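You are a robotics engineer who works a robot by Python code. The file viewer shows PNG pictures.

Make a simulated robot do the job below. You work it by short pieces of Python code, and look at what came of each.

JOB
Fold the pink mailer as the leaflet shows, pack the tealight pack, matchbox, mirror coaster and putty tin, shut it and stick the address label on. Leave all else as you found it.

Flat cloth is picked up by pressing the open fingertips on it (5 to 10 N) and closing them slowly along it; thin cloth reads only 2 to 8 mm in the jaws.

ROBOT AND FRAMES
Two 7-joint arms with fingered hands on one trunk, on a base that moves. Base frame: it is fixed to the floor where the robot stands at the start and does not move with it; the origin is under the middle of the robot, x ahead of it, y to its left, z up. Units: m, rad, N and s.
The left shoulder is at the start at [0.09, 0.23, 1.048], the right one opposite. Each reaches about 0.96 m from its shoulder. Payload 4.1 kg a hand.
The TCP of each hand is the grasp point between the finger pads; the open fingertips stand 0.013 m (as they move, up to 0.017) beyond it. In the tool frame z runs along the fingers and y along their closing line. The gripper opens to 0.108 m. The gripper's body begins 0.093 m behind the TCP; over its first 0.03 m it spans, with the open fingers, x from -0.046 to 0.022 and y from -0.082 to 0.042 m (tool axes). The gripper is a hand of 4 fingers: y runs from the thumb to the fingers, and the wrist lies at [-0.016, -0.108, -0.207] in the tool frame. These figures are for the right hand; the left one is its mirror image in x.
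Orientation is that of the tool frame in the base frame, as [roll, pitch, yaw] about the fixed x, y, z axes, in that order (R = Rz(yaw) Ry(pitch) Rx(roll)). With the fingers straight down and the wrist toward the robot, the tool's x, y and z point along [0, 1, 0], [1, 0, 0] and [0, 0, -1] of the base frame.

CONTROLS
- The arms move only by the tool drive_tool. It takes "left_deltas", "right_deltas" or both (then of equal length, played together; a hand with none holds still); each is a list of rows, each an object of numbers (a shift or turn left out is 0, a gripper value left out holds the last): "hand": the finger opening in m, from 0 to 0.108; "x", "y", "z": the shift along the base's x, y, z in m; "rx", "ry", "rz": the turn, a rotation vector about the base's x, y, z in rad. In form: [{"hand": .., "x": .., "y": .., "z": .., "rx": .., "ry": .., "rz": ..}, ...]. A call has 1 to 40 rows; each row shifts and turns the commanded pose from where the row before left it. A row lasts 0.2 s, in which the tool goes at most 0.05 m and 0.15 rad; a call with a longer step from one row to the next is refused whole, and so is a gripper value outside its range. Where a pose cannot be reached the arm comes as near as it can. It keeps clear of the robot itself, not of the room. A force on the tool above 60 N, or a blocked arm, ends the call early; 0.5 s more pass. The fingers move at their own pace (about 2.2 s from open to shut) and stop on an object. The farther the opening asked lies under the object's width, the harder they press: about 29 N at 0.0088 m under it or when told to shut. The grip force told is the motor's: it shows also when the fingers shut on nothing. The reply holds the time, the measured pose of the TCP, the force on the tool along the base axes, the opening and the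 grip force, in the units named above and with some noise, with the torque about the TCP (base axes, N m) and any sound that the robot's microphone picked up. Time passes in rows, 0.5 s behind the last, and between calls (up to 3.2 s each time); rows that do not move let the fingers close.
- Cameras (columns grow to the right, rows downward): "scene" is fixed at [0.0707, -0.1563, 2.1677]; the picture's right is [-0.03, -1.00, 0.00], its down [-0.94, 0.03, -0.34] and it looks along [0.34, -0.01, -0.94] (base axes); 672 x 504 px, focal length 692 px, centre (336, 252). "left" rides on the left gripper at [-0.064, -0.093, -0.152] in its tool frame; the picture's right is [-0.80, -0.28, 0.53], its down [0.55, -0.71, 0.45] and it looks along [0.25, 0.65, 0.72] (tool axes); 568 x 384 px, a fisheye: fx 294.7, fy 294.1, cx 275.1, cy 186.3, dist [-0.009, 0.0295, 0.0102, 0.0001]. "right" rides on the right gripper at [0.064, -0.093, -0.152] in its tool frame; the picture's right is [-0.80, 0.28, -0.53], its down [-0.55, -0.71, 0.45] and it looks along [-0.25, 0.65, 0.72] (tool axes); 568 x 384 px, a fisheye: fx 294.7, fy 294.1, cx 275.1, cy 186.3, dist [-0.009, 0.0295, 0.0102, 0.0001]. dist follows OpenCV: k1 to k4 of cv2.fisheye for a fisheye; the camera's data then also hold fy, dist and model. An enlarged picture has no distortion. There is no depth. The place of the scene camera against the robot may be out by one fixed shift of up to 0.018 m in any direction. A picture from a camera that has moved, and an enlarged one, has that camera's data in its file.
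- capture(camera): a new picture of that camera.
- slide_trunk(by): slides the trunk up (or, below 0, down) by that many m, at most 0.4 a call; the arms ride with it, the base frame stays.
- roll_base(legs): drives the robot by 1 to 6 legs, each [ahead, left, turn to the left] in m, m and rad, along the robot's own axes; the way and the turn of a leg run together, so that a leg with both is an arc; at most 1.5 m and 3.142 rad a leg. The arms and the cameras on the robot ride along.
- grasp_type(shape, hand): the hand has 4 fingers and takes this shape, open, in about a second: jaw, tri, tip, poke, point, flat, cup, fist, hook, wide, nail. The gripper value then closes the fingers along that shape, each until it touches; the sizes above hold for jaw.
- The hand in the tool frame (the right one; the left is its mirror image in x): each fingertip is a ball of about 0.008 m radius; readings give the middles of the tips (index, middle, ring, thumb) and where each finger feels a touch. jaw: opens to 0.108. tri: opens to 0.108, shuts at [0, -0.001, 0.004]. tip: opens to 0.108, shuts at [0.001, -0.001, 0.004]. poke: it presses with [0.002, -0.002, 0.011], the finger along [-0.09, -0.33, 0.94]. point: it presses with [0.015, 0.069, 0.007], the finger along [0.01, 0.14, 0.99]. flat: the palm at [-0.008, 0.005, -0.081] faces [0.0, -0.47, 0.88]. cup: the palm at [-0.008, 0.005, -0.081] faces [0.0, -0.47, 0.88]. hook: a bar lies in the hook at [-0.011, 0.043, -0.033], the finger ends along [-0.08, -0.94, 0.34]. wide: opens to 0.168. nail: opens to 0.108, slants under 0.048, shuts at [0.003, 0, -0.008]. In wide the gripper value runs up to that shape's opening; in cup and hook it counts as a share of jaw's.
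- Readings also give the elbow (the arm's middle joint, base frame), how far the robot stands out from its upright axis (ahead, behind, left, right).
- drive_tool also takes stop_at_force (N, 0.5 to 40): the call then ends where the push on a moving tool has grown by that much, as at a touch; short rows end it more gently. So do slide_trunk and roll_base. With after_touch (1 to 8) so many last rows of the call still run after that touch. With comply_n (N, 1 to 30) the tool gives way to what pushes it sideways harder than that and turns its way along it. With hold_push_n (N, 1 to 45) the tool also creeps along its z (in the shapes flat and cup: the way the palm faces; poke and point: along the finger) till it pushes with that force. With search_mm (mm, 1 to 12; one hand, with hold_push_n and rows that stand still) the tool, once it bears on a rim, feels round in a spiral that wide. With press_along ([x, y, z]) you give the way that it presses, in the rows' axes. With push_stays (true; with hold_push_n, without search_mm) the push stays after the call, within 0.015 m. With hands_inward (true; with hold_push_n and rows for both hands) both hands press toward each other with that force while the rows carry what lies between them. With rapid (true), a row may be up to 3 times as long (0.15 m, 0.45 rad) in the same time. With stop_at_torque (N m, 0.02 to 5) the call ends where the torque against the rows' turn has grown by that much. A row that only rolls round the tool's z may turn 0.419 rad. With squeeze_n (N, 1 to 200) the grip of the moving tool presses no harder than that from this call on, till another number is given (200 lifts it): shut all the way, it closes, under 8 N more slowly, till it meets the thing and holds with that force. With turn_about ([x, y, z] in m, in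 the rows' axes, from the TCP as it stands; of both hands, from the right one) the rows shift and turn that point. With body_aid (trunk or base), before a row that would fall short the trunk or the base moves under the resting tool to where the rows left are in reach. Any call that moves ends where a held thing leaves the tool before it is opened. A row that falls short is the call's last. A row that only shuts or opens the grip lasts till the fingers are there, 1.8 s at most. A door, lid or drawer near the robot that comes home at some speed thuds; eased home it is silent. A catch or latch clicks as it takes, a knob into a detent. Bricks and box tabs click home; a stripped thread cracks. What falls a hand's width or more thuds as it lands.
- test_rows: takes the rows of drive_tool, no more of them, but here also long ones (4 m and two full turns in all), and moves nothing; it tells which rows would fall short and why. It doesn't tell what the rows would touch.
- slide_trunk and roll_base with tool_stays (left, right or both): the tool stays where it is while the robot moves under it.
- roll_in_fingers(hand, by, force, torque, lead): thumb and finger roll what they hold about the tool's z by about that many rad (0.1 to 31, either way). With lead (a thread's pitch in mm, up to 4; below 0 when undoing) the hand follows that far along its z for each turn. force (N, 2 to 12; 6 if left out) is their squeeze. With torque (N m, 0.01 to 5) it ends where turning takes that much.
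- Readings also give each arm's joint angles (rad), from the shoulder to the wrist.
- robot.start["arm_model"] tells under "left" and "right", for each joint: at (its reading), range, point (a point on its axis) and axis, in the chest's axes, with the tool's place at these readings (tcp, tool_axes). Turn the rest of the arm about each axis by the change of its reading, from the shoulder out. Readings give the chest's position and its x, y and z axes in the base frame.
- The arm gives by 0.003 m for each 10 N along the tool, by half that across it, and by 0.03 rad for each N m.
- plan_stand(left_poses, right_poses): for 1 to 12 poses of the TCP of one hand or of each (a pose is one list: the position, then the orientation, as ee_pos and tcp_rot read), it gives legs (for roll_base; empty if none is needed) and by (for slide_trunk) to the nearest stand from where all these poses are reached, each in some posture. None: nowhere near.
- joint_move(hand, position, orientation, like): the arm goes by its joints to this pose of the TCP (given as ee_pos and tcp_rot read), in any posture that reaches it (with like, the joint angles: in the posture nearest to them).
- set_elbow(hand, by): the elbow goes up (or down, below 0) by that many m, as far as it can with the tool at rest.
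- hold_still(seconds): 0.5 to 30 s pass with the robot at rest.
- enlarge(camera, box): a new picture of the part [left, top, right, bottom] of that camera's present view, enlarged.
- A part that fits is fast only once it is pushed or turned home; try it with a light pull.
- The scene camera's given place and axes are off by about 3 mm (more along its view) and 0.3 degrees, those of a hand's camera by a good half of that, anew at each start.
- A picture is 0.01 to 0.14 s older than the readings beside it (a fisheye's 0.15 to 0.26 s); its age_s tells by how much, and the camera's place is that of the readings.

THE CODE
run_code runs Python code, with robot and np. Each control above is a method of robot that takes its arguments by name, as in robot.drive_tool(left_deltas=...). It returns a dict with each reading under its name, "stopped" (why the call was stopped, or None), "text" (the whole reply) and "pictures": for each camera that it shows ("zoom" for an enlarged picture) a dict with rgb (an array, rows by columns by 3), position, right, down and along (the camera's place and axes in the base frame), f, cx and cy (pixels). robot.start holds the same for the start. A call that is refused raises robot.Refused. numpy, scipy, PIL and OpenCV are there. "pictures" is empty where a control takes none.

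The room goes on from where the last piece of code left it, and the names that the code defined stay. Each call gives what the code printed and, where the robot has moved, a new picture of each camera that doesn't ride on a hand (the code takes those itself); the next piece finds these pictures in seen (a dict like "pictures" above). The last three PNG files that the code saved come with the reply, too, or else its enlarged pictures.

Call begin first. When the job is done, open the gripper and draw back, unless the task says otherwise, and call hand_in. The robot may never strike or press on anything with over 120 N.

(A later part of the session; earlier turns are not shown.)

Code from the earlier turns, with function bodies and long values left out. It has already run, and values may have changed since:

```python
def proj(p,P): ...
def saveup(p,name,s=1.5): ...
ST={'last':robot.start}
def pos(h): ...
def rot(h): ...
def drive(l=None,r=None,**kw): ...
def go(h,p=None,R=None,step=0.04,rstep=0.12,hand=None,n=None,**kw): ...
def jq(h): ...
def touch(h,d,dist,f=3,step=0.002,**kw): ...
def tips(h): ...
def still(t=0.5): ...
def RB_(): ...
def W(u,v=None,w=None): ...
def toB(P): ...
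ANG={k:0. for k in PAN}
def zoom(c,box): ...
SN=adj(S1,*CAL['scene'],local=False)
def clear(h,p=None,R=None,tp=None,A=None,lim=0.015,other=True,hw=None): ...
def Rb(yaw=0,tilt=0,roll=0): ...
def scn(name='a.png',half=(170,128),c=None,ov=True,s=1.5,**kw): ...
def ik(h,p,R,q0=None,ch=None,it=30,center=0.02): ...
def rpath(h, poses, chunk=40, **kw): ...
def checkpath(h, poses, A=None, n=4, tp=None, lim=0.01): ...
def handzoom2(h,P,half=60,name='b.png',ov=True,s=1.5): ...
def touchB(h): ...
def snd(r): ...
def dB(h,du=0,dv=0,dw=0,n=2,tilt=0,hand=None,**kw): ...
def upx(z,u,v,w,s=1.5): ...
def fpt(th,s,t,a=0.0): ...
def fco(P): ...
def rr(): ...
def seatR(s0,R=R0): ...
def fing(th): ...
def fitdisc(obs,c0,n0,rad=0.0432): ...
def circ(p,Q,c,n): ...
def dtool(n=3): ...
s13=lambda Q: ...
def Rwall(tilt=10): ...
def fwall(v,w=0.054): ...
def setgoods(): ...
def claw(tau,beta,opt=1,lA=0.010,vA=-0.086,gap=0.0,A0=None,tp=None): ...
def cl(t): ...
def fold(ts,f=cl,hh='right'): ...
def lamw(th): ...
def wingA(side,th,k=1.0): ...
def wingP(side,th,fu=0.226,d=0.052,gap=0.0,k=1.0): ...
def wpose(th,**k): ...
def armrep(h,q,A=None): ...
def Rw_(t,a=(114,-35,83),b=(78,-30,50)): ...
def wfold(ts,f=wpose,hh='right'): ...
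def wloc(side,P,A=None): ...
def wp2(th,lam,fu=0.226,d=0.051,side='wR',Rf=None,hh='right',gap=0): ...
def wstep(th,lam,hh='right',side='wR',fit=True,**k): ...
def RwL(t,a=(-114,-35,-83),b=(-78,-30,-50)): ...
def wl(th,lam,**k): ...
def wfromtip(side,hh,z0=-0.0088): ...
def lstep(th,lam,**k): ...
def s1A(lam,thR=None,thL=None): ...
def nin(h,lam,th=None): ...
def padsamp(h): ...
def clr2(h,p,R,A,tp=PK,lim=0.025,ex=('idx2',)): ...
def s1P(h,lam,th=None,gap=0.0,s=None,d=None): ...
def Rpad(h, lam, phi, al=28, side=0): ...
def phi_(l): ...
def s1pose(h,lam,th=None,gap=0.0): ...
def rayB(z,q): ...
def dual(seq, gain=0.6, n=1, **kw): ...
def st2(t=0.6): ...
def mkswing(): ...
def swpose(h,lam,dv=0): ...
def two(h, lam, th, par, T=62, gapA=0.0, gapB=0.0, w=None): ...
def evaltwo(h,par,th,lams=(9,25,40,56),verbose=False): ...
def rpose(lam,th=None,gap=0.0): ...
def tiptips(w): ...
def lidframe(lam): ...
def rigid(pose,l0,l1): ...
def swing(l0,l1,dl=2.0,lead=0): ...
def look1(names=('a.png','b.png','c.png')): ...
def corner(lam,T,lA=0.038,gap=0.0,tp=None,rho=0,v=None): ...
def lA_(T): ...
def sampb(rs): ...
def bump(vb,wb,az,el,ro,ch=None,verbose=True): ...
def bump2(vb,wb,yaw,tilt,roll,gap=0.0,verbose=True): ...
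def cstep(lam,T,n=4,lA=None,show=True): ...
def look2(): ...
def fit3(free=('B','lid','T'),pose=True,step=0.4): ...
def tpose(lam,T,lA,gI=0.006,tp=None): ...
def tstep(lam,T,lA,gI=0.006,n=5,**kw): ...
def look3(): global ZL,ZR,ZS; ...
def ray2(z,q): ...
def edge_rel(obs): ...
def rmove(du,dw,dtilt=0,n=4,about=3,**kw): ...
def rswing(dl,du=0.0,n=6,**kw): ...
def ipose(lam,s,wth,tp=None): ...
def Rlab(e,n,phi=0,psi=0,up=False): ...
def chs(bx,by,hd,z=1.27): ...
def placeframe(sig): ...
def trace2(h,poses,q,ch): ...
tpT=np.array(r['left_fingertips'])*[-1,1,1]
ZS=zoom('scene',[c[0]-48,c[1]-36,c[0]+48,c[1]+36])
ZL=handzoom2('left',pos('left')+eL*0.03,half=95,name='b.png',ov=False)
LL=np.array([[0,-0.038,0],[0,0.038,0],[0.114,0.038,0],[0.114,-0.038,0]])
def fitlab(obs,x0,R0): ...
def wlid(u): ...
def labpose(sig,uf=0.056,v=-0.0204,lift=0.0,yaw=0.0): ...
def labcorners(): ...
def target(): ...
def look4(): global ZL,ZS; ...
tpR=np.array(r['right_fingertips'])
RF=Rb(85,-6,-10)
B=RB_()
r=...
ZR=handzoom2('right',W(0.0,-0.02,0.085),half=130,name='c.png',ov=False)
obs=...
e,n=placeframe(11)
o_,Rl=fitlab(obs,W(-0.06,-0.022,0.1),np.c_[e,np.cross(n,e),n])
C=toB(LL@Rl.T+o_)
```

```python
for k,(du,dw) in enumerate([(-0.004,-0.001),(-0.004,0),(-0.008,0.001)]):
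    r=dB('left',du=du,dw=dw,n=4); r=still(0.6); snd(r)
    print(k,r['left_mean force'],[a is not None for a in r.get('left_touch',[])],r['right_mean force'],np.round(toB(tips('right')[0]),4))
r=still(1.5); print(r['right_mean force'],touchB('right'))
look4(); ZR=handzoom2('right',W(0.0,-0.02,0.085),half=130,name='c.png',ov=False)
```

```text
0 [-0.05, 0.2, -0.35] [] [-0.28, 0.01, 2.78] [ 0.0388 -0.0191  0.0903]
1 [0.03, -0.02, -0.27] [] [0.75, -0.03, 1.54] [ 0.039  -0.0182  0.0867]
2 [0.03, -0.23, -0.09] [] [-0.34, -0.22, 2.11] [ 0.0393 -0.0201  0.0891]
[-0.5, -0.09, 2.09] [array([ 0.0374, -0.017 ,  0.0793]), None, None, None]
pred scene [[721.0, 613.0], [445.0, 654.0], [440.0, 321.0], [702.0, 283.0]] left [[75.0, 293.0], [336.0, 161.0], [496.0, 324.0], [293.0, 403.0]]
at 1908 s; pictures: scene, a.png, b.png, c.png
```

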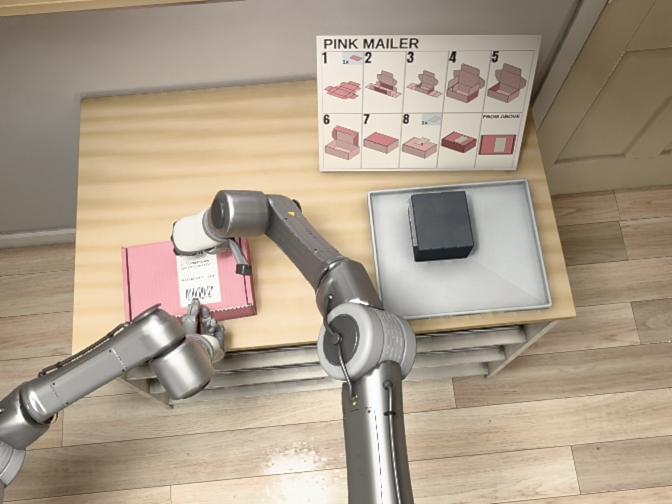

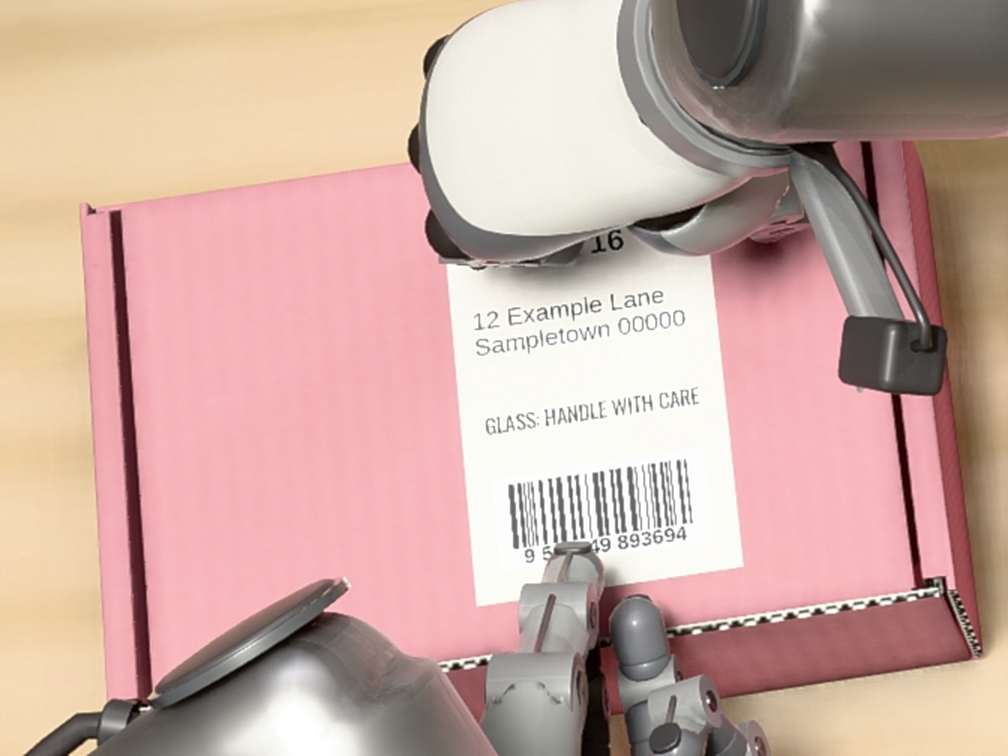

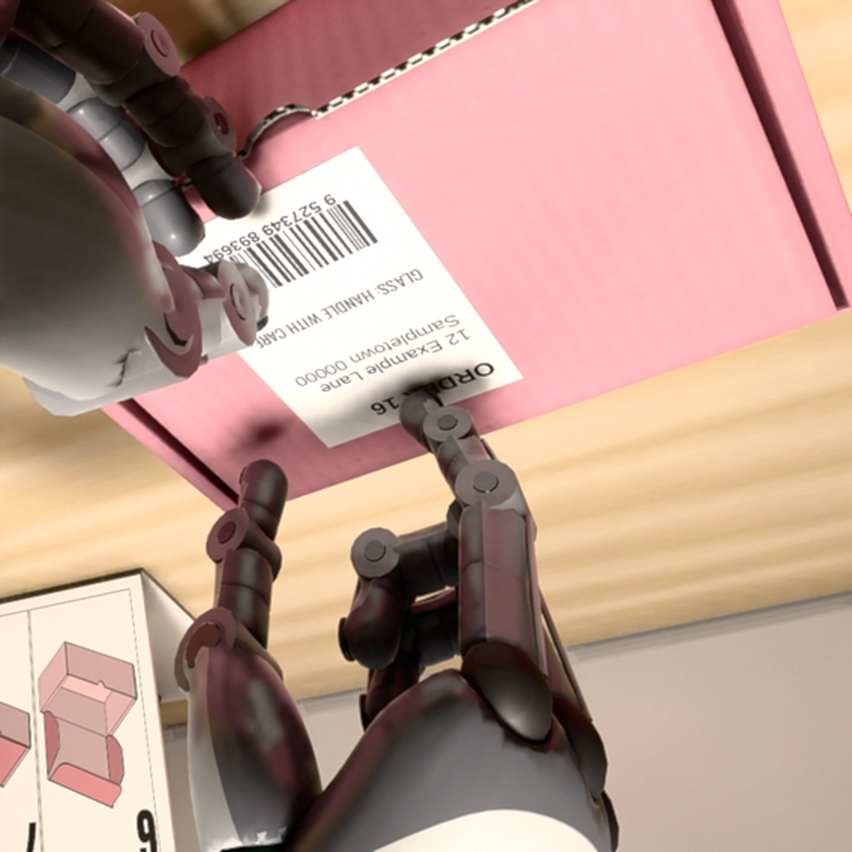

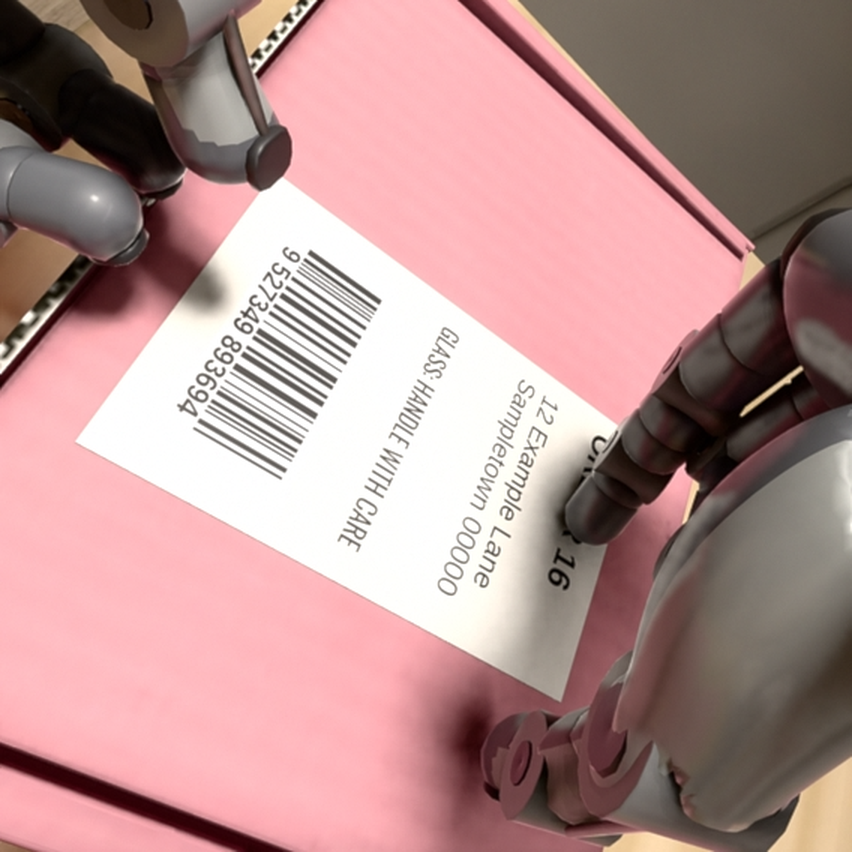

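```python
r=drive(r=[{'z':0}]*12,hold_push_n=7,press_along=[0,0,-1]); snd(r); print(r['right_mean force'] if 'right_mean force' in r else r['right_contact_force'])
r=drive(r=[{'z':0.004}]*3); snd(r)
pl=[(pos('left')+B@[-0.03,0,0.01],rot('left')),(pos('left')+B@[-0.04,0.10,0.08],rot('left'))]
if checkpath('left',pl,tp=tpT,lim=0.02): snd(rpath('left',pl,step=0.02))
def press(u,v,f=7,R=None):
    R=RF if R is None else R; P=W(u+0.002,v-0.003,wlid(u)+0.010); tl=np.array(ST['last']['right_fingertips'][0])
    go('right',P+[0,0,0.010]-R@tl,R,step=0.02); go('right',P+[0,0,0.004]-R@tl,R)
    r=touch('right',[0,0,-1],0.012,f=2,step=0.001)
    r=drive(r=[{'z':0}]*12,hold_push_n=f,press_along=[0,0,-1]); snd(r)
    print((u,v),r.get('right_mean force'),touchB('right')[:1]); drive(r=[{'z':0.004}]*3)
press(-0.005,-0.0225)
c=proj(SN,W(0,0,0.08))[0]; saveup(zoom('scene',[c[0]-76,c[1]-57,c[0]+76,c[1]+57]),'a.png'); ZR=handzoom2('right',W(0.0,-0.02,0.085),half=150,name='c.png',ov=False)
```

```text
[-0.55, 0.42, 6.61]
path left {} margin 0.42 arm 0.127  
(-0.005, -0.0225) [-1.07, -0.42, 6.42] [array([-0.006 , -0.0209,  0.0768])]
at 1921 s; pictures: scene, a.png, c.png
```

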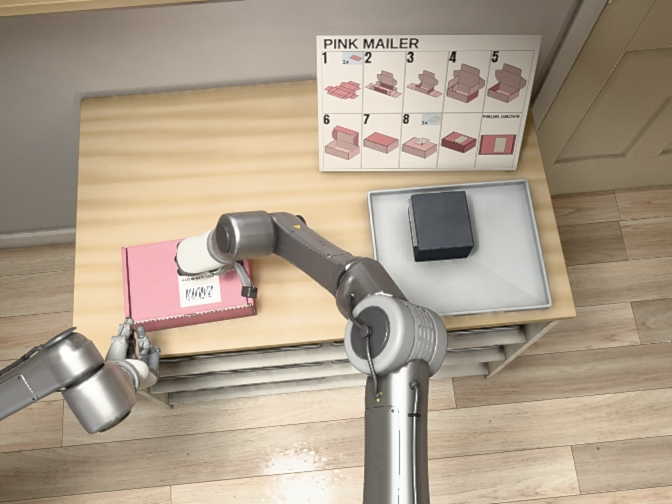

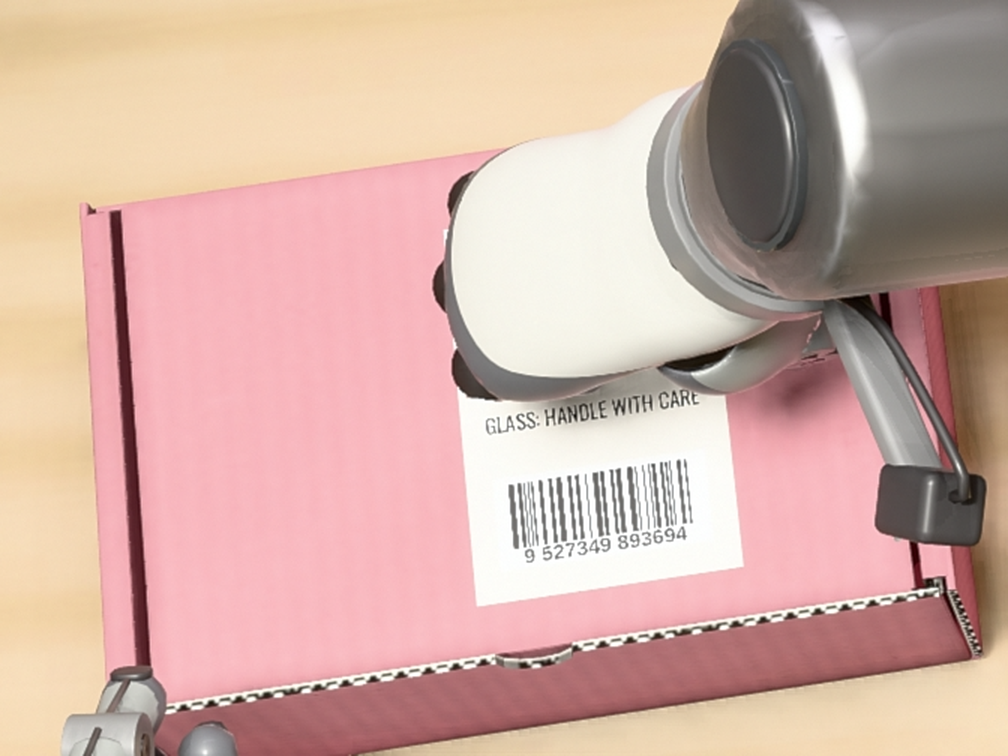

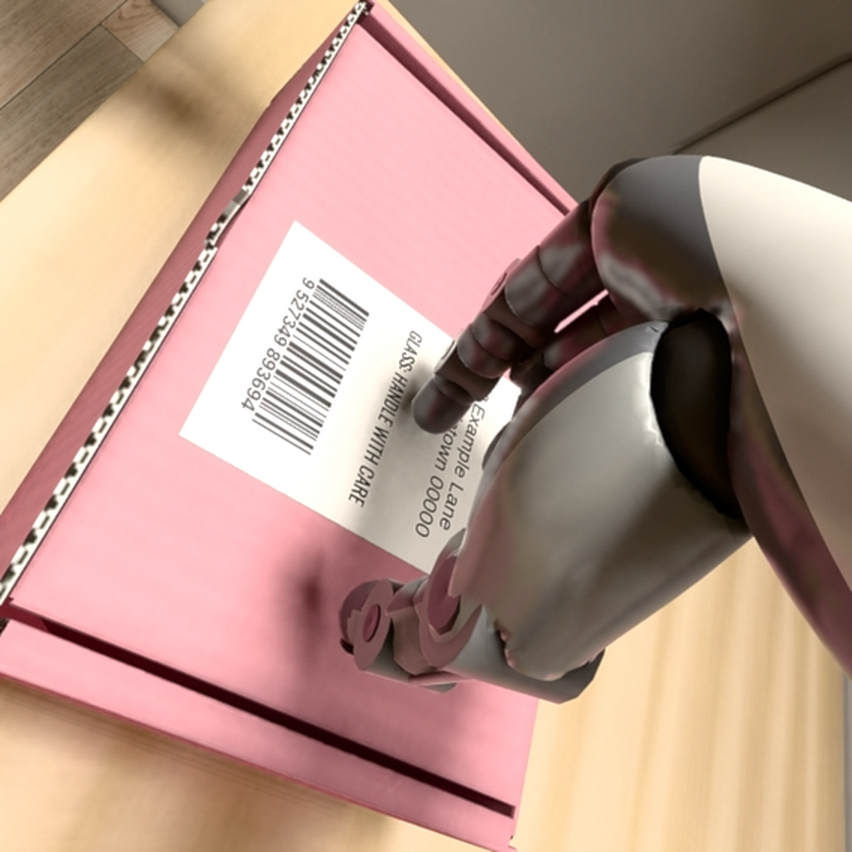

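```python
print(np.round([toB(upx(zoom('scene',[c[0]-76,c[1]-57,c[0]+76,c[1]+57]),u,v,0.0755)) for u,v in [(477,605),(743,567)]],4))
RF2=Rb(80,-10,-10)
grid=[(u,v) for i,u in enumerate([-0.052,-0.029,-0.006,0.018,0.041]) for v in ([0.004,-0.023,-0.050] if i%2==0 else [-0.050,-0.023,0.004])]
q=jq('right'); tl=tpR[0]
for u,v in [(-0.052,0.004),(-0.052,-0.05),(0.041,0.004),(0.041,-0.05)]:
    p=W(u,v,wlid(u)+0.010)-RF2@tl; qq,ep,er=ik('right',p,RF2,q); print((u,v),round(ep,4),np.round(qq,2),clr2('right',p,RF2,ANG,tpR,0.012),clear('right',p,RF2,tpR).get('other'))
for u,v in grid: press(u,v,8,RF2)
```

```text
[[-0.063   0.0148  0.0755]
 [-0.0638 -0.0608  0.0755]]
(-0.052, 0.004) 0.0 [ 1.71  0.47 -2.2   1.27 -0.55  0.37  2.08] {} (39, 'palm', 'mid2')
(-0.052, -0.05) 0.0 [ 1.67  0.59 -2.17  1.32 -0.59  0.38  2.01] {'oR': (11, 'th2'), 'sR': (8, 'th2'), 'iR': (9, 'th2')} None
(0.041, 0.004) 0.0 [ 1.56  0.33 -2.06  0.73 -0.49  0.7   1.88] {} None
(0.041, -0.05) 0.0 [ 1.54  0.44 -2.04  0.81 -0.5   0.69  1.82] {'sR': (11, 'th2'), 'iR': (12, 'th2')} None
(-0.052, 0.004) [-1.3, -1.08, 7.3] [array([-0.0525,  0.0014,  0.0745])]
(-0.052, -0.023) [-0.7, -0.37, 7.85] [array([-0.0531, -0.0276,  0.0739])]
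(-0.052, -0.05) [-0.21, -0.06, 7.14] [array([-0.0524, -0.0518,  0.075 ])]
(-0.029, -0.05) [0.31, 0.48, 7.08] [array([-0.0282, -0.0535,  0.0751])]
(-0.029, -0.023) [-0.36, 0.16, 7.6] [array([-0.0298, -0.0264,  0.0758])]
(-0.029, 0.004) [-0.59, 0.16, 7.15] [array([-0.0285,  0.004 ,  0.0751])]
(-0.006, 0.004) [-1.19, -1.05, 7.35] [array([-0.005 ,  0.0002,  0.0762])]
(-0.006, -0.023) [-1.0, 0.37, 7.38] [array([-0.0048, -0.0277,  0.075 ])]
(-0.006, -0.05) [-0.61, 0.02, 7.42] [array([-0.0048, -0.0511,  0.0756])]
(0.018, -0.05) [-1.48, -0.51, 7.39] [array([ 0.0214, -0.0531,  0.0772])]
(0.018, -0.023) [1.0, 0.13, 7.42] [array([ 0.0183, -0.0254,  0.0757])]
(0.018, 0.004) [-0.8, 0.33, 7.57] [array([0.0175, 0.0039, 0.0772])]
(0.041, 0.004) [-0.05, -0.2, 7.34] [array([0.0432, 0.0033, 0.0774])]
(0.041, -0.023) [-0.59, -0.21, 7.22] [array([ 0.0417, -0.0261,  0.0778])]
(0.041, -0.05) [-1.13, -0.02, 7.41] [array([ 0.0427, -0.053 ,  0.0779])]
at 2032 s; pictures: scene, 2197_zoom.png, 2198_zoom.png
```

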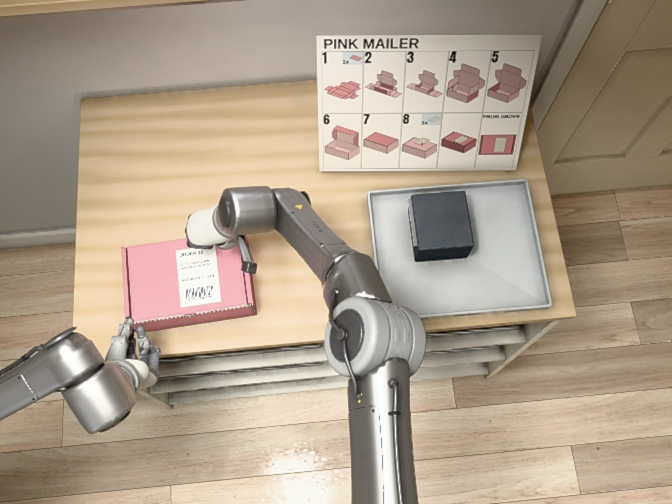

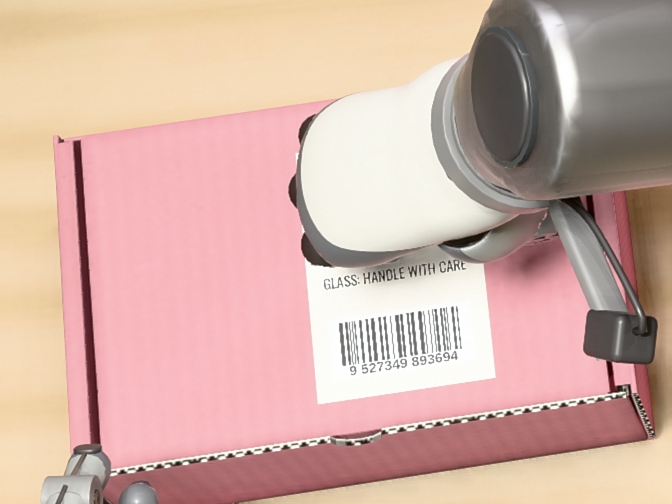

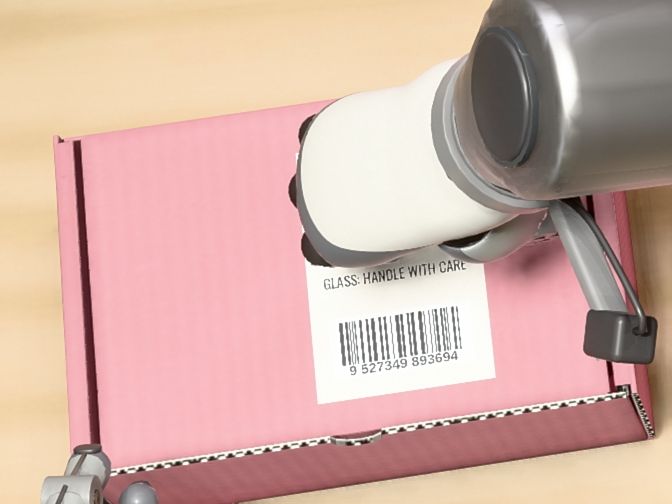

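```python
print(pos('right'), pos('left'))
print(toB(pos('right')), toB(pos('left')))
z=robot.capture(camera='scene')
from PIL import Image
Image.fromarray(z['pictures']['scene']['rgb']).resize((1344,1008)).save('sc_full.png')
```

```text
[0.5361 0.0472 0.9268] [0.358  0.1864 1.0106]
[ 0.0381 -0.0828  0.1042] [-0.1201  0.0788  0.188 ]
at 2032 s; pictures: sc_full.png
```

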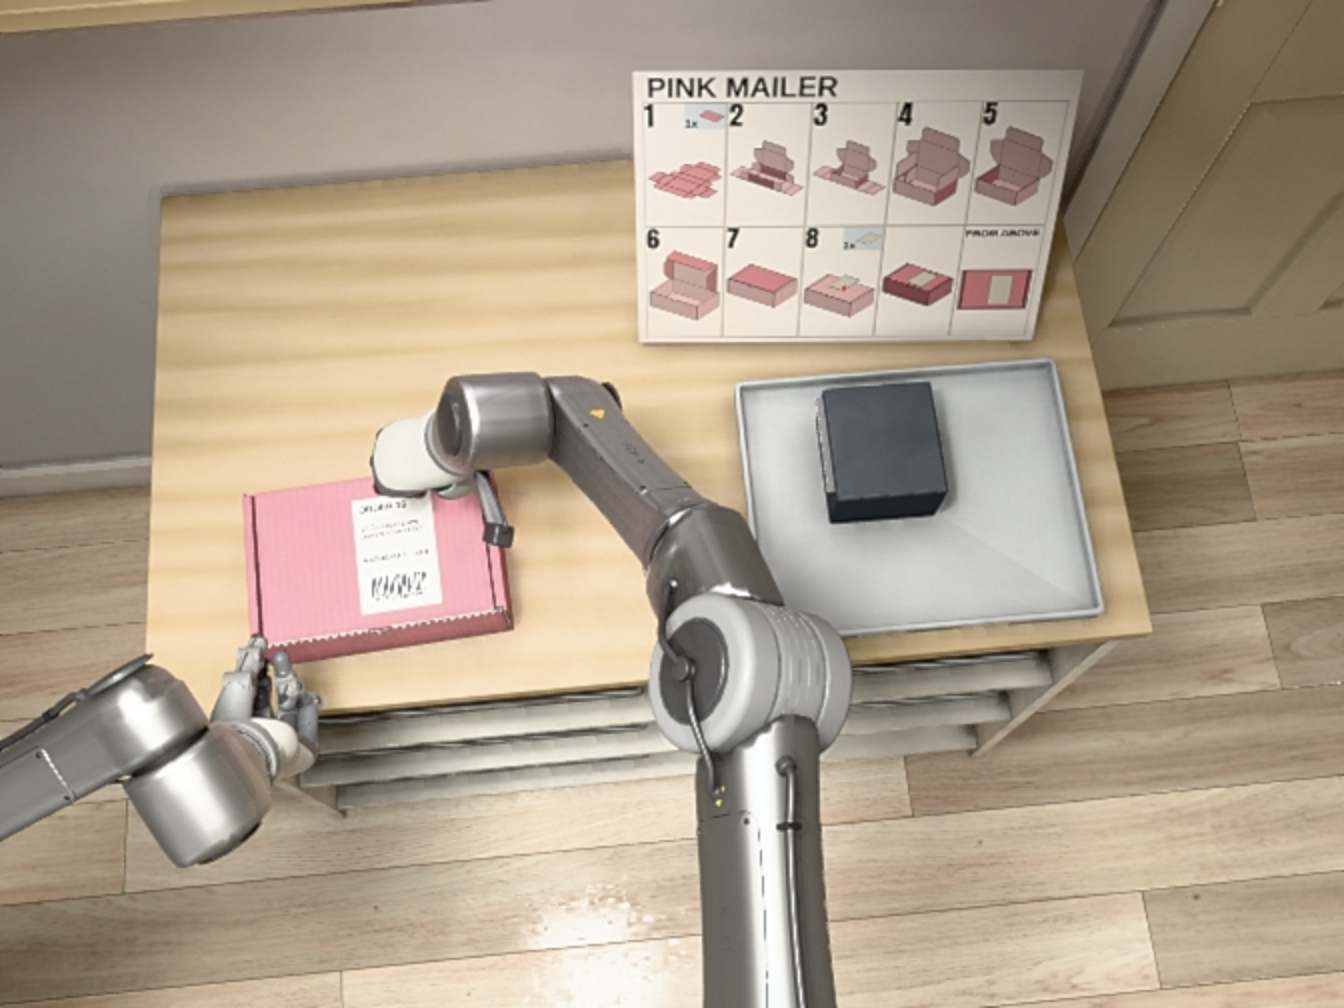

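```python
R=rot('right'); p=pos('right')
ps=[(p+[0,0,0.06],R),(np.array([0.47,-0.06,1.0]),R)]
ok=checkpath('right',ps,tp=tpR); print(ok)
if ok:
    r=rpath('right',ps)
    print(pos('right'))
z=scn('a.png',half=(90,68),c=W(0,0,0.07),ov=False,s=1.6)
c=robot.capture(camera='right')['pictures']['right']; saveup(c,'b.png',2)
c=robot.capture(camera='left')['pictures']['left']; saveup(c,'c.png',2)
```

```text
path right {} margin 0.53 arm 0.215  
True
[ 0.47   -0.0595  0.9979]
at 2033 s; pictures: scene, a.png, b.png, c.png
```

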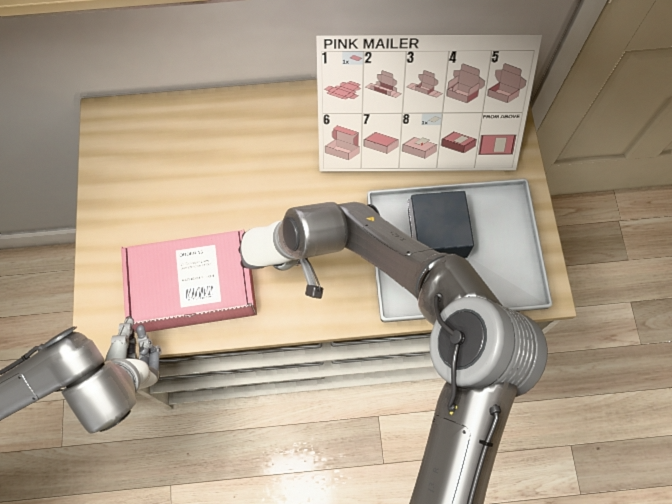

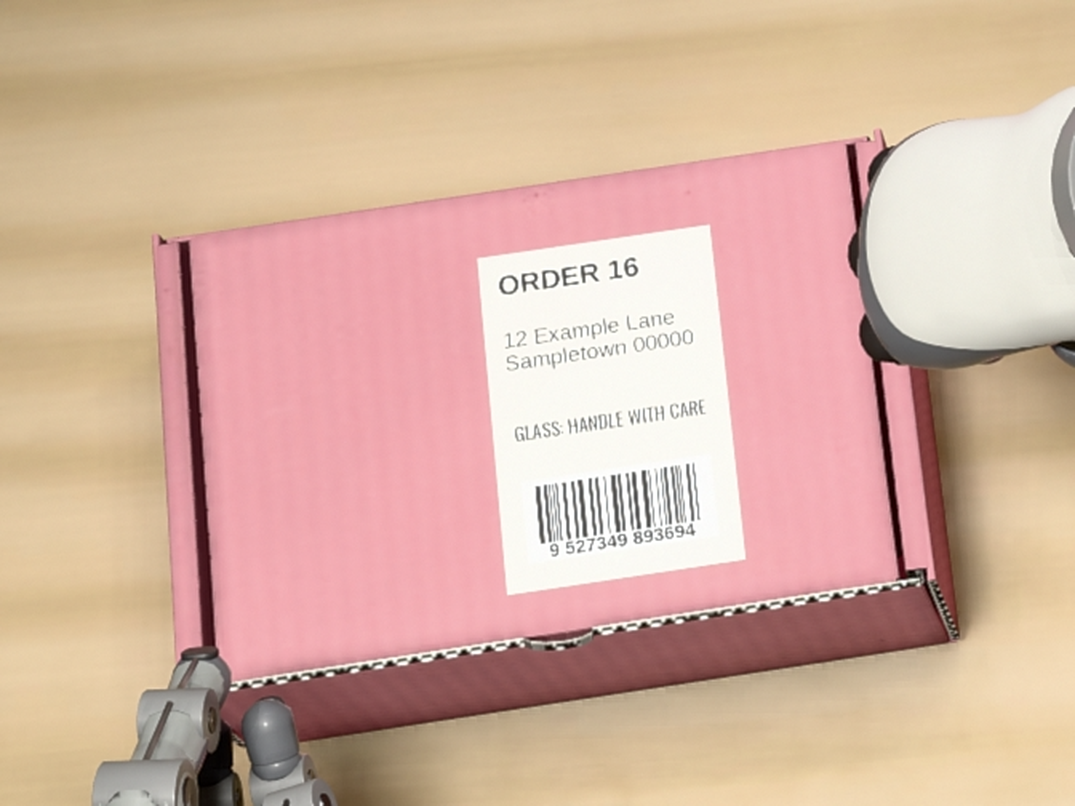

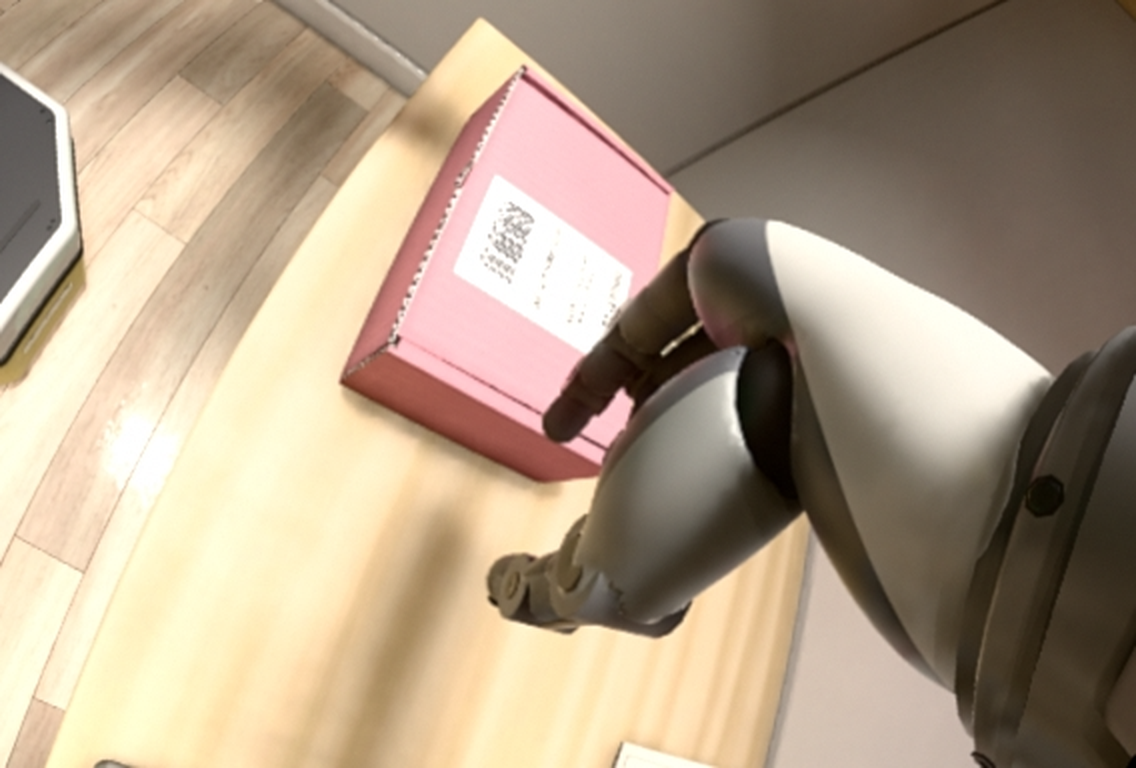

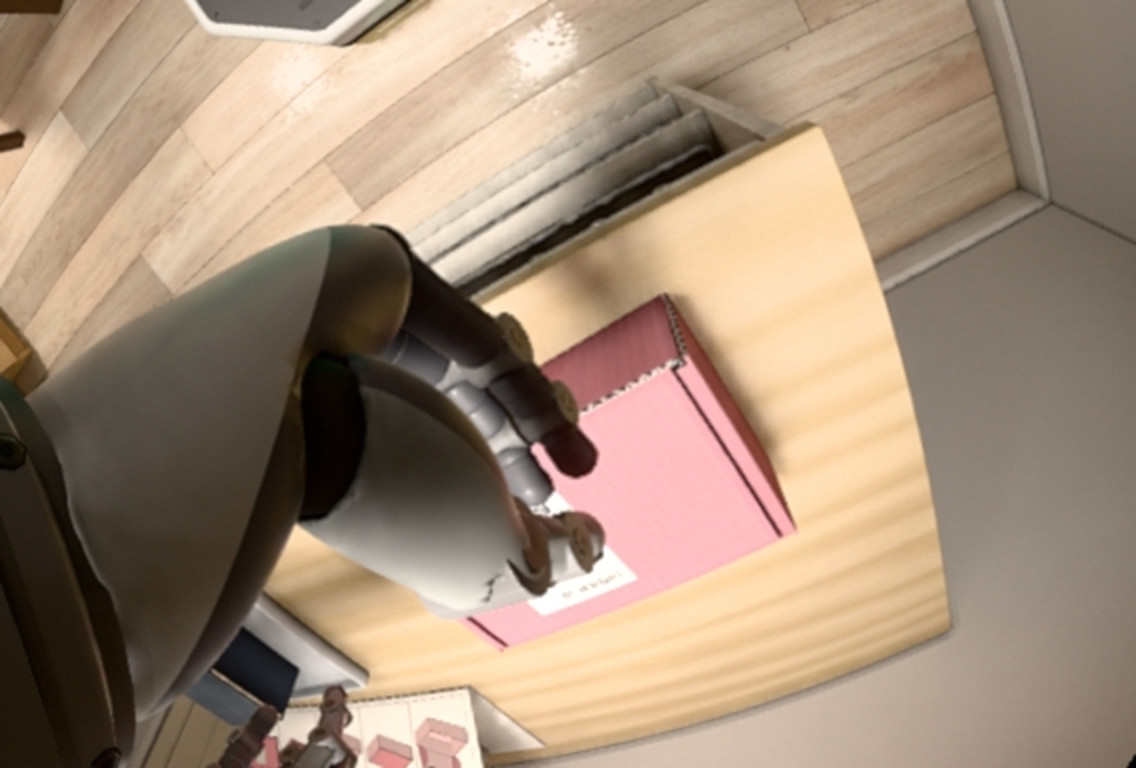

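```python
import cv2
def labelmeas(z):
    a=np.asarray(z['rgb']).astype(int)
    m=((a.min(2)>215)&(a.max(2)-a.min(2)<28)).astype(np.uint8)
    m=cv2.morphologyEx(m,cv2.MORPH_OPEN,np.ones((3,3),np.uint8))
    cs,_=cv2.findContours(m,cv2.RETR_EXTERNAL,cv2.CHAIN_APPROX_NONE)
    c0=proj(z,W(0,-0.021,0.074))[0]
    c=[c for c in cs if cv2.pointPolygonTest(cv2.convexHull(c),(float(c0[0]),float(c0[1])),False)>0]
    c=max(c,key=cv2.contourArea)
    return cv2.minAreaRect(c)
z0=z
print(labelmeas(z0))
R=RF; u,v=-0.005,-0.021
P=W(u,v,wlid(u)+0.010); tl=np.array(ST['last']['right_fingertips'][0])
ps=[(P+[0,0,0.05]-R@tl,R),(P+[0,0,0.012]-R@tl,R)]
ok=checkpath('right',ps[:1],tp=tpR)
if ok:
    rpath('right',ps); go('right',P+[0,0,0.004]-R@tl,R)
    r=touch('right',[0,0,-1],0.012,f=1.5,step=0.001); print(touchB('right'))
    r=drive(r=[{'z':0}]*5,hold_push_n=2.5,press_along=[0,0,-1]); print(r.get('right_mean force'))
    d=RB_()@np.array([0.001,0,0])
    r=drive(r=[dict(x=d[0],y=d[1])]*8+[{'z':0}]*3,hold_push_n=2.5,press_along=[0,0,-1]); snd(r); print(r.get('right_mean force'),touchB('right'))
    drive(r=[{'z':0.004}]*3+[{'z':0.02}]*3)
    go('right',[0.47,-0.06,1.0],R)
z1=zoom('scene',z0.get('box',None) or [0,0,1,1]) if False else scn('a.png',half=(90,68),c=W(0,0,0.07),ov=False,s=1.6)
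print(labelmeas(z1))
d=np.abs(np.asarray(z1['rgb']).astype(int)-np.asarray(z0['rgb']).astype(int))
Image.fromarray(np.clip(d*3,0,255).astype(np.uint8)).resize((1075,806)).save('b.png')
```

```text
((379.95458984375, 255.89706420898438), (216.02195739746094, 150.13925170898438), 83.84483337402344)
path right {} margin 0.50 arm 0.202  
[]
[0.4, 0.12, 2.18]
[-0.98, -0.43, 3.55] [array([-0.0003, -0.0217,  0.077 ]), None, None, None]
((379.95819091796875, 255.89682006835938), (216.04312133789062, 150.1166229248047), 83.8533706665039)
at 2045 s; pictures: scene, a.png, b.png
```

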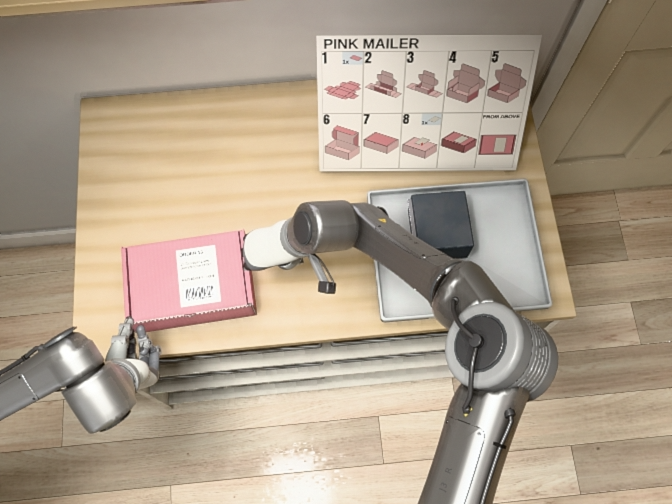

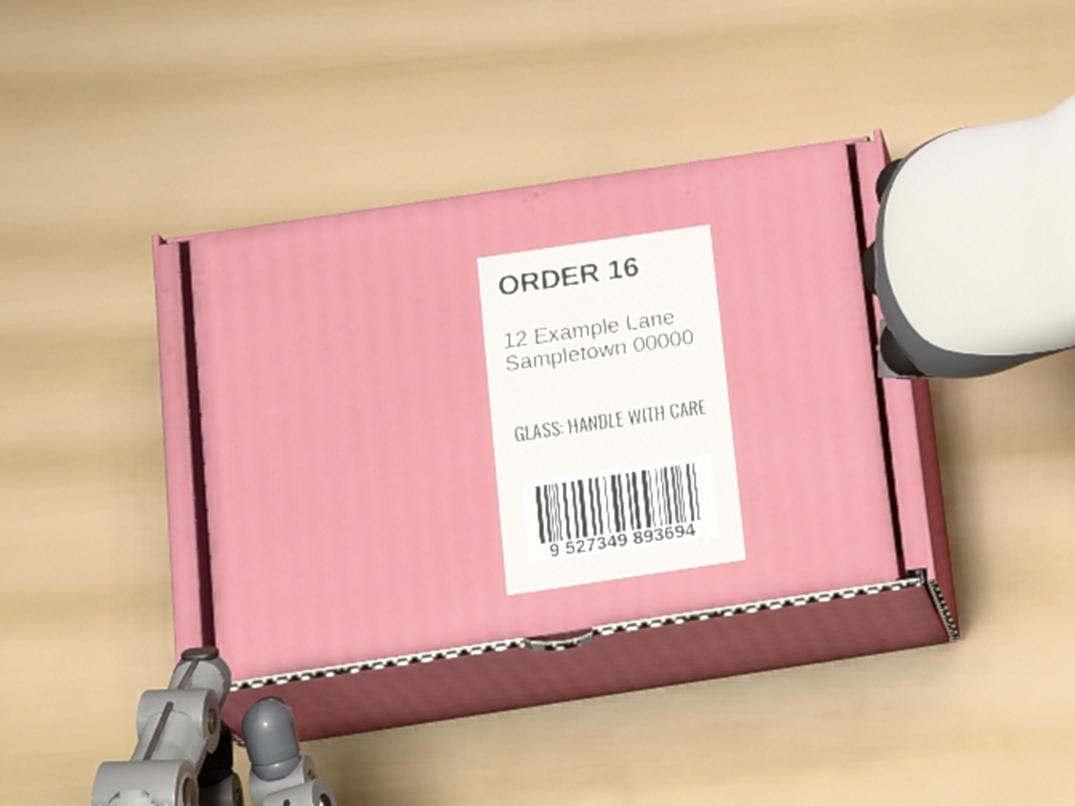

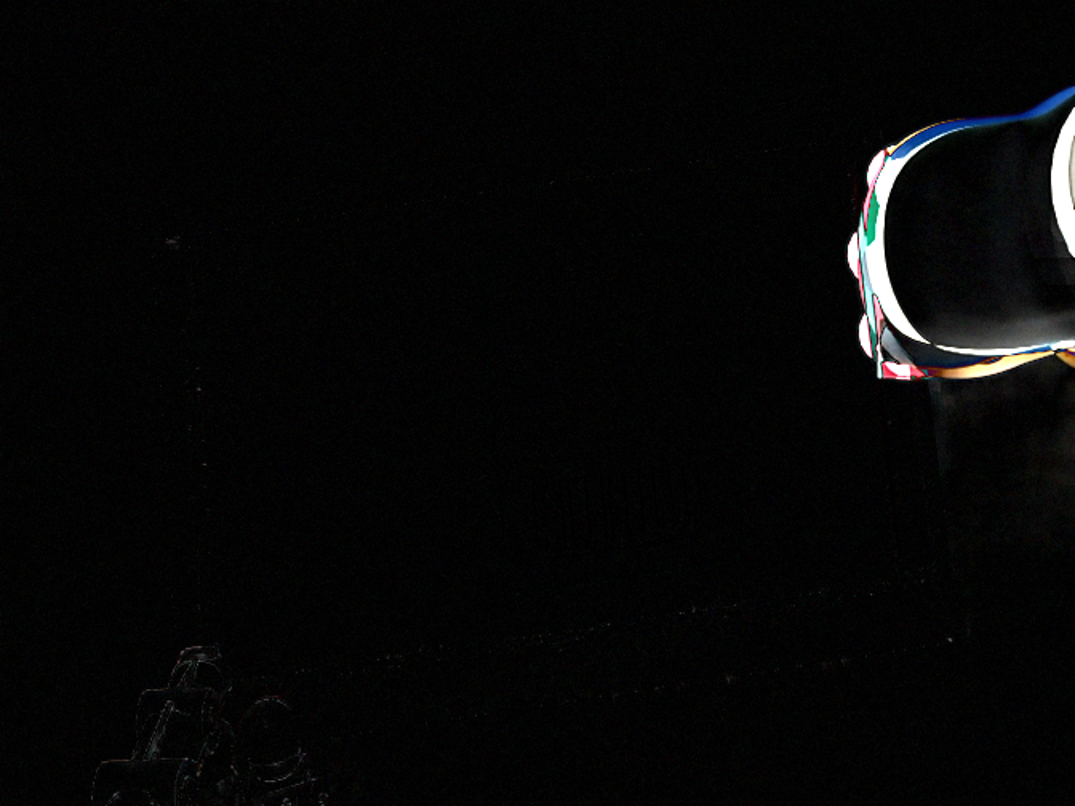

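```python
rect=labelmeas(z1); cs=cv2.boxPoints(rect)
LC=np.array([upx(z1,c[0],c[1],wlid(0)) for c in cs]); print(LC)
def stroke(u0,u1,v,f=5,R=None):
    R=RF if R is None else R; P=W(u0+0.002,v-0.001,wlid(u0)+0.010); tl=np.array(ST['last']['right_fingertips'][0])
    go('right',P+[0,0,0.010]-R@tl,R,step=0.02); go('right',P+[0,0,0.004]-R@tl,R)
    touch('right',[0,0,-1],0.012,f=2,step=0.001)
    n=int(abs(u1-u0)/0.002); d=RB_()@np.array([(u1-u0)/n,0,(wlid(u1)-wlid(u0))/n])
    r=drive(r=[{'z':0}]*6+[dict(x=d[0],y=d[1],z=d[2])]*n+[{'z':0}]*3,hold_push_n=f,press_along=[0,0,-1]); snd(r)
    print((u0,u1,v),r.get('right_mean force'),touchB('right'),r['stopped']); drive(r=[{'z':0.004}]*3)
```

```text
[[0.5698 0.2011 0.8998]
 [0.5745 0.1491 0.8998]
 [0.4946 0.137  0.8998]
 [0.4902 0.1881 0.8998]]
at 2045 s; pictures: none, as the robot has not moved
```

```python
LC=np.array([toB(upx(z1,c[0],c[1],wlid(0),s=1)) for c in cs]); print(LC)
uc,vc=LC[:,0].mean(),LC[:,1].mean(); hu=(LC[:,0].max()-LC[:,0].min())/2; hv=(LC[:,1].max()-LC[:,1].min())/2
print(uc,vc,hu,hv)
if abs(uc)<0.01 and abs(vc+0.021)<0.01:
    R=RF; tl=np.array(ST['last']['right_fingertips'][0]); P=W(uc,vc,wlid(0)+0.010)
    rpath('right',[(P+[0,0,0.05]-R@tl,R),(P+[0,0,0.012]-R@tl,R)])
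    stroke(uc-0.004,uc+hu-0.008,vc)
    stroke(uc+0.004,uc-hu+0.010,vc)
    drive(r=[{'z':0.02}]*3); go('right',[0.47,-0.06,1.0],R)
    z2=scn('a.png',half=(90,68),c=W(0,0,0.07),ov=False,s=1.6); print(labelmeas(z2))
```

```text
[[ 0.0543  0.0168  0.0773]
 [ 0.0508 -0.0611  0.0773]
 [-0.0671 -0.061   0.0773]
 [-0.0635  0.0146  0.0773]]
-0.006383108969308923 -0.022673683490107666 0.060727918346711665 0.03893984120455846
(np.float64(-0.010383108969308923), np.float64(0.04634480937740274), np.float64(-0.022673683490107666)) [-2.02, -0.32, 5.57] [array([ 0.0462, -0.0194,  0.0774]), None, None, None] None
(np.float64(-0.002383108969308923), np.float64(-0.057111027316020586), np.float64(-0.022673683490107666)) [1.01, 0.13, 4.79] [array([-0.0558, -0.0254,  0.0762]), None, None, None] None
((379.89923095703125, 255.84933471679688), (216.15020751953125, 150.22369384765625), 83.8533706665039)
at 2074 s; pictures: scene, a.png
```

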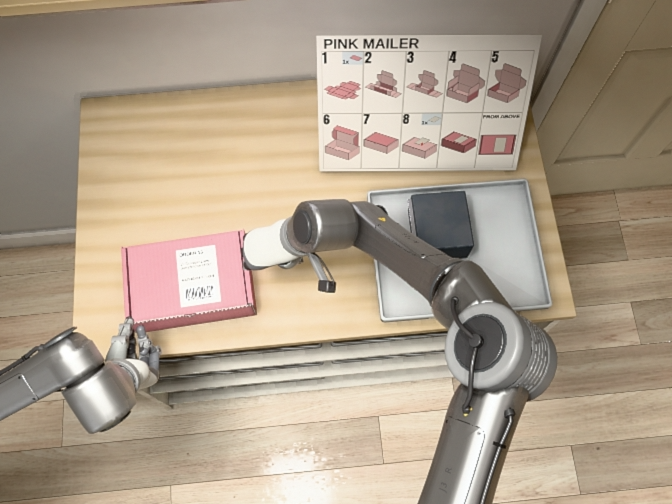

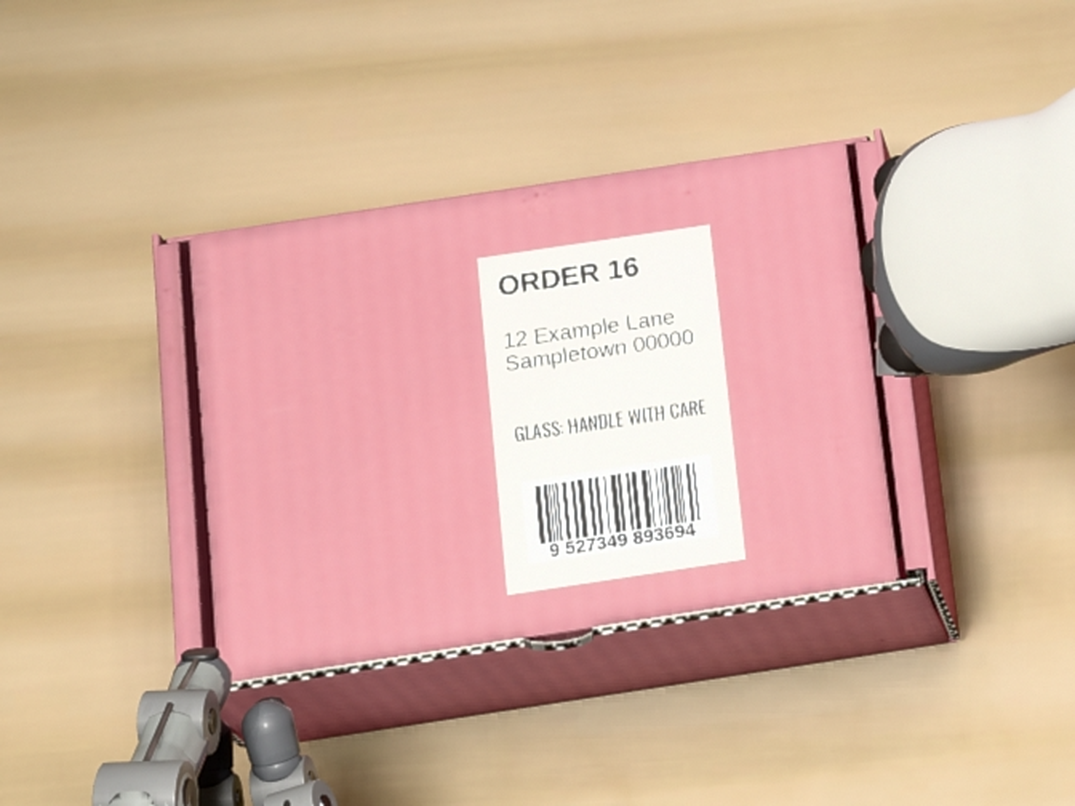

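```python
R=RF; tl=np.array(ST['last']['right_fingertips'][0]); P=W(uc,vc,wlid(0)+0.010)
rpath('right',[(P+[0,0,0.05]-R@tl,R),(P+[0,0,0.012]-R@tl,R)])
for dv in (0.010,-0.010,0.020,-0.020,0.030,-0.030):
    v=round(float(vc+dv),4)
    stroke(round(float(uc-0.004),4),round(float(uc+hu-0.007),4),v)
    stroke(round(float(uc+0.004),4),round(float(uc-hu+0.008),4),v)
drive(r=[{'z':0.02}]*3); go('right',[0.47,-0.06,1.0],R)
z2=scn('a.png',half=(90,68),c=W(0,0,0.07),ov=False,s=1.6); print(labelmeas(z2))
```

```text
(-0.0104, 0.0473, -0.0127) [-2.36, -0.75, 6.17] [array([ 0.0464, -0.0138,  0.0781]), None, None, None] None
(-0.0024, -0.0591, -0.0127) [1.79, 0.85, 5.07] [array([-0.056 , -0.0138,  0.0756]), None, None, None] None
(-0.0104, 0.0473, -0.0327) [-1.84, -0.67, 5.48] [array([ 0.048 , -0.0322,  0.0782]), None, None, None] None
(-0.0024, -0.0591, -0.0327) [1.58, 0.28, 5.39] [array([-0.0575, -0.0319,  0.0751]), None, None, None] None
(-0.0104, 0.0473, -0.0027) [-1.9, -0.82, 5.22] [array([ 0.0465, -0.0022,  0.0782]), None, None, None] None
(-0.0024, -0.0591, -0.0027) [1.28, 0.24, 4.95] [array([-0.057 , -0.0028,  0.0759]), None, None, None] None
(-0.0104, 0.0473, -0.0427) [-2.08, -0.27, 5.4] [array([ 0.0488, -0.0408,  0.0782]), None, None, None] None
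(-0.0024, -0.0591, -0.0427) [1.56, 0.41, 5.42] [array([-0.0604, -0.0466,  0.0754]), None, None, None] None
(-0.0104, 0.0473, 0.0073) [-1.78, -0.2, 4.94] [array([0.0445, 0.0091, 0.0785]), None, None, None] None
(-0.0024, -0.0591, 0.0073) [1.84, 0.22, 5.25] [array([-0.0578,  0.0099,  0.0733]), None, None, None] None
(-0.0104, 0.0473, -0.0527) [-2.06, 0.23, 5.57] [array([ 0.0473, -0.0498,  0.0764]), None, None, None] None
(-0.0024, -0.0591, -0.0527) [1.57, 0.71, 4.96] [array([-0.0593, -0.0526,  0.0753]), None, None, None] None
((379.9310302734375, 255.7371826171875), (216.09226989746094, 150.17901611328125), 83.82982635498047)
at 2227 s; pictures: scene, a.png
```

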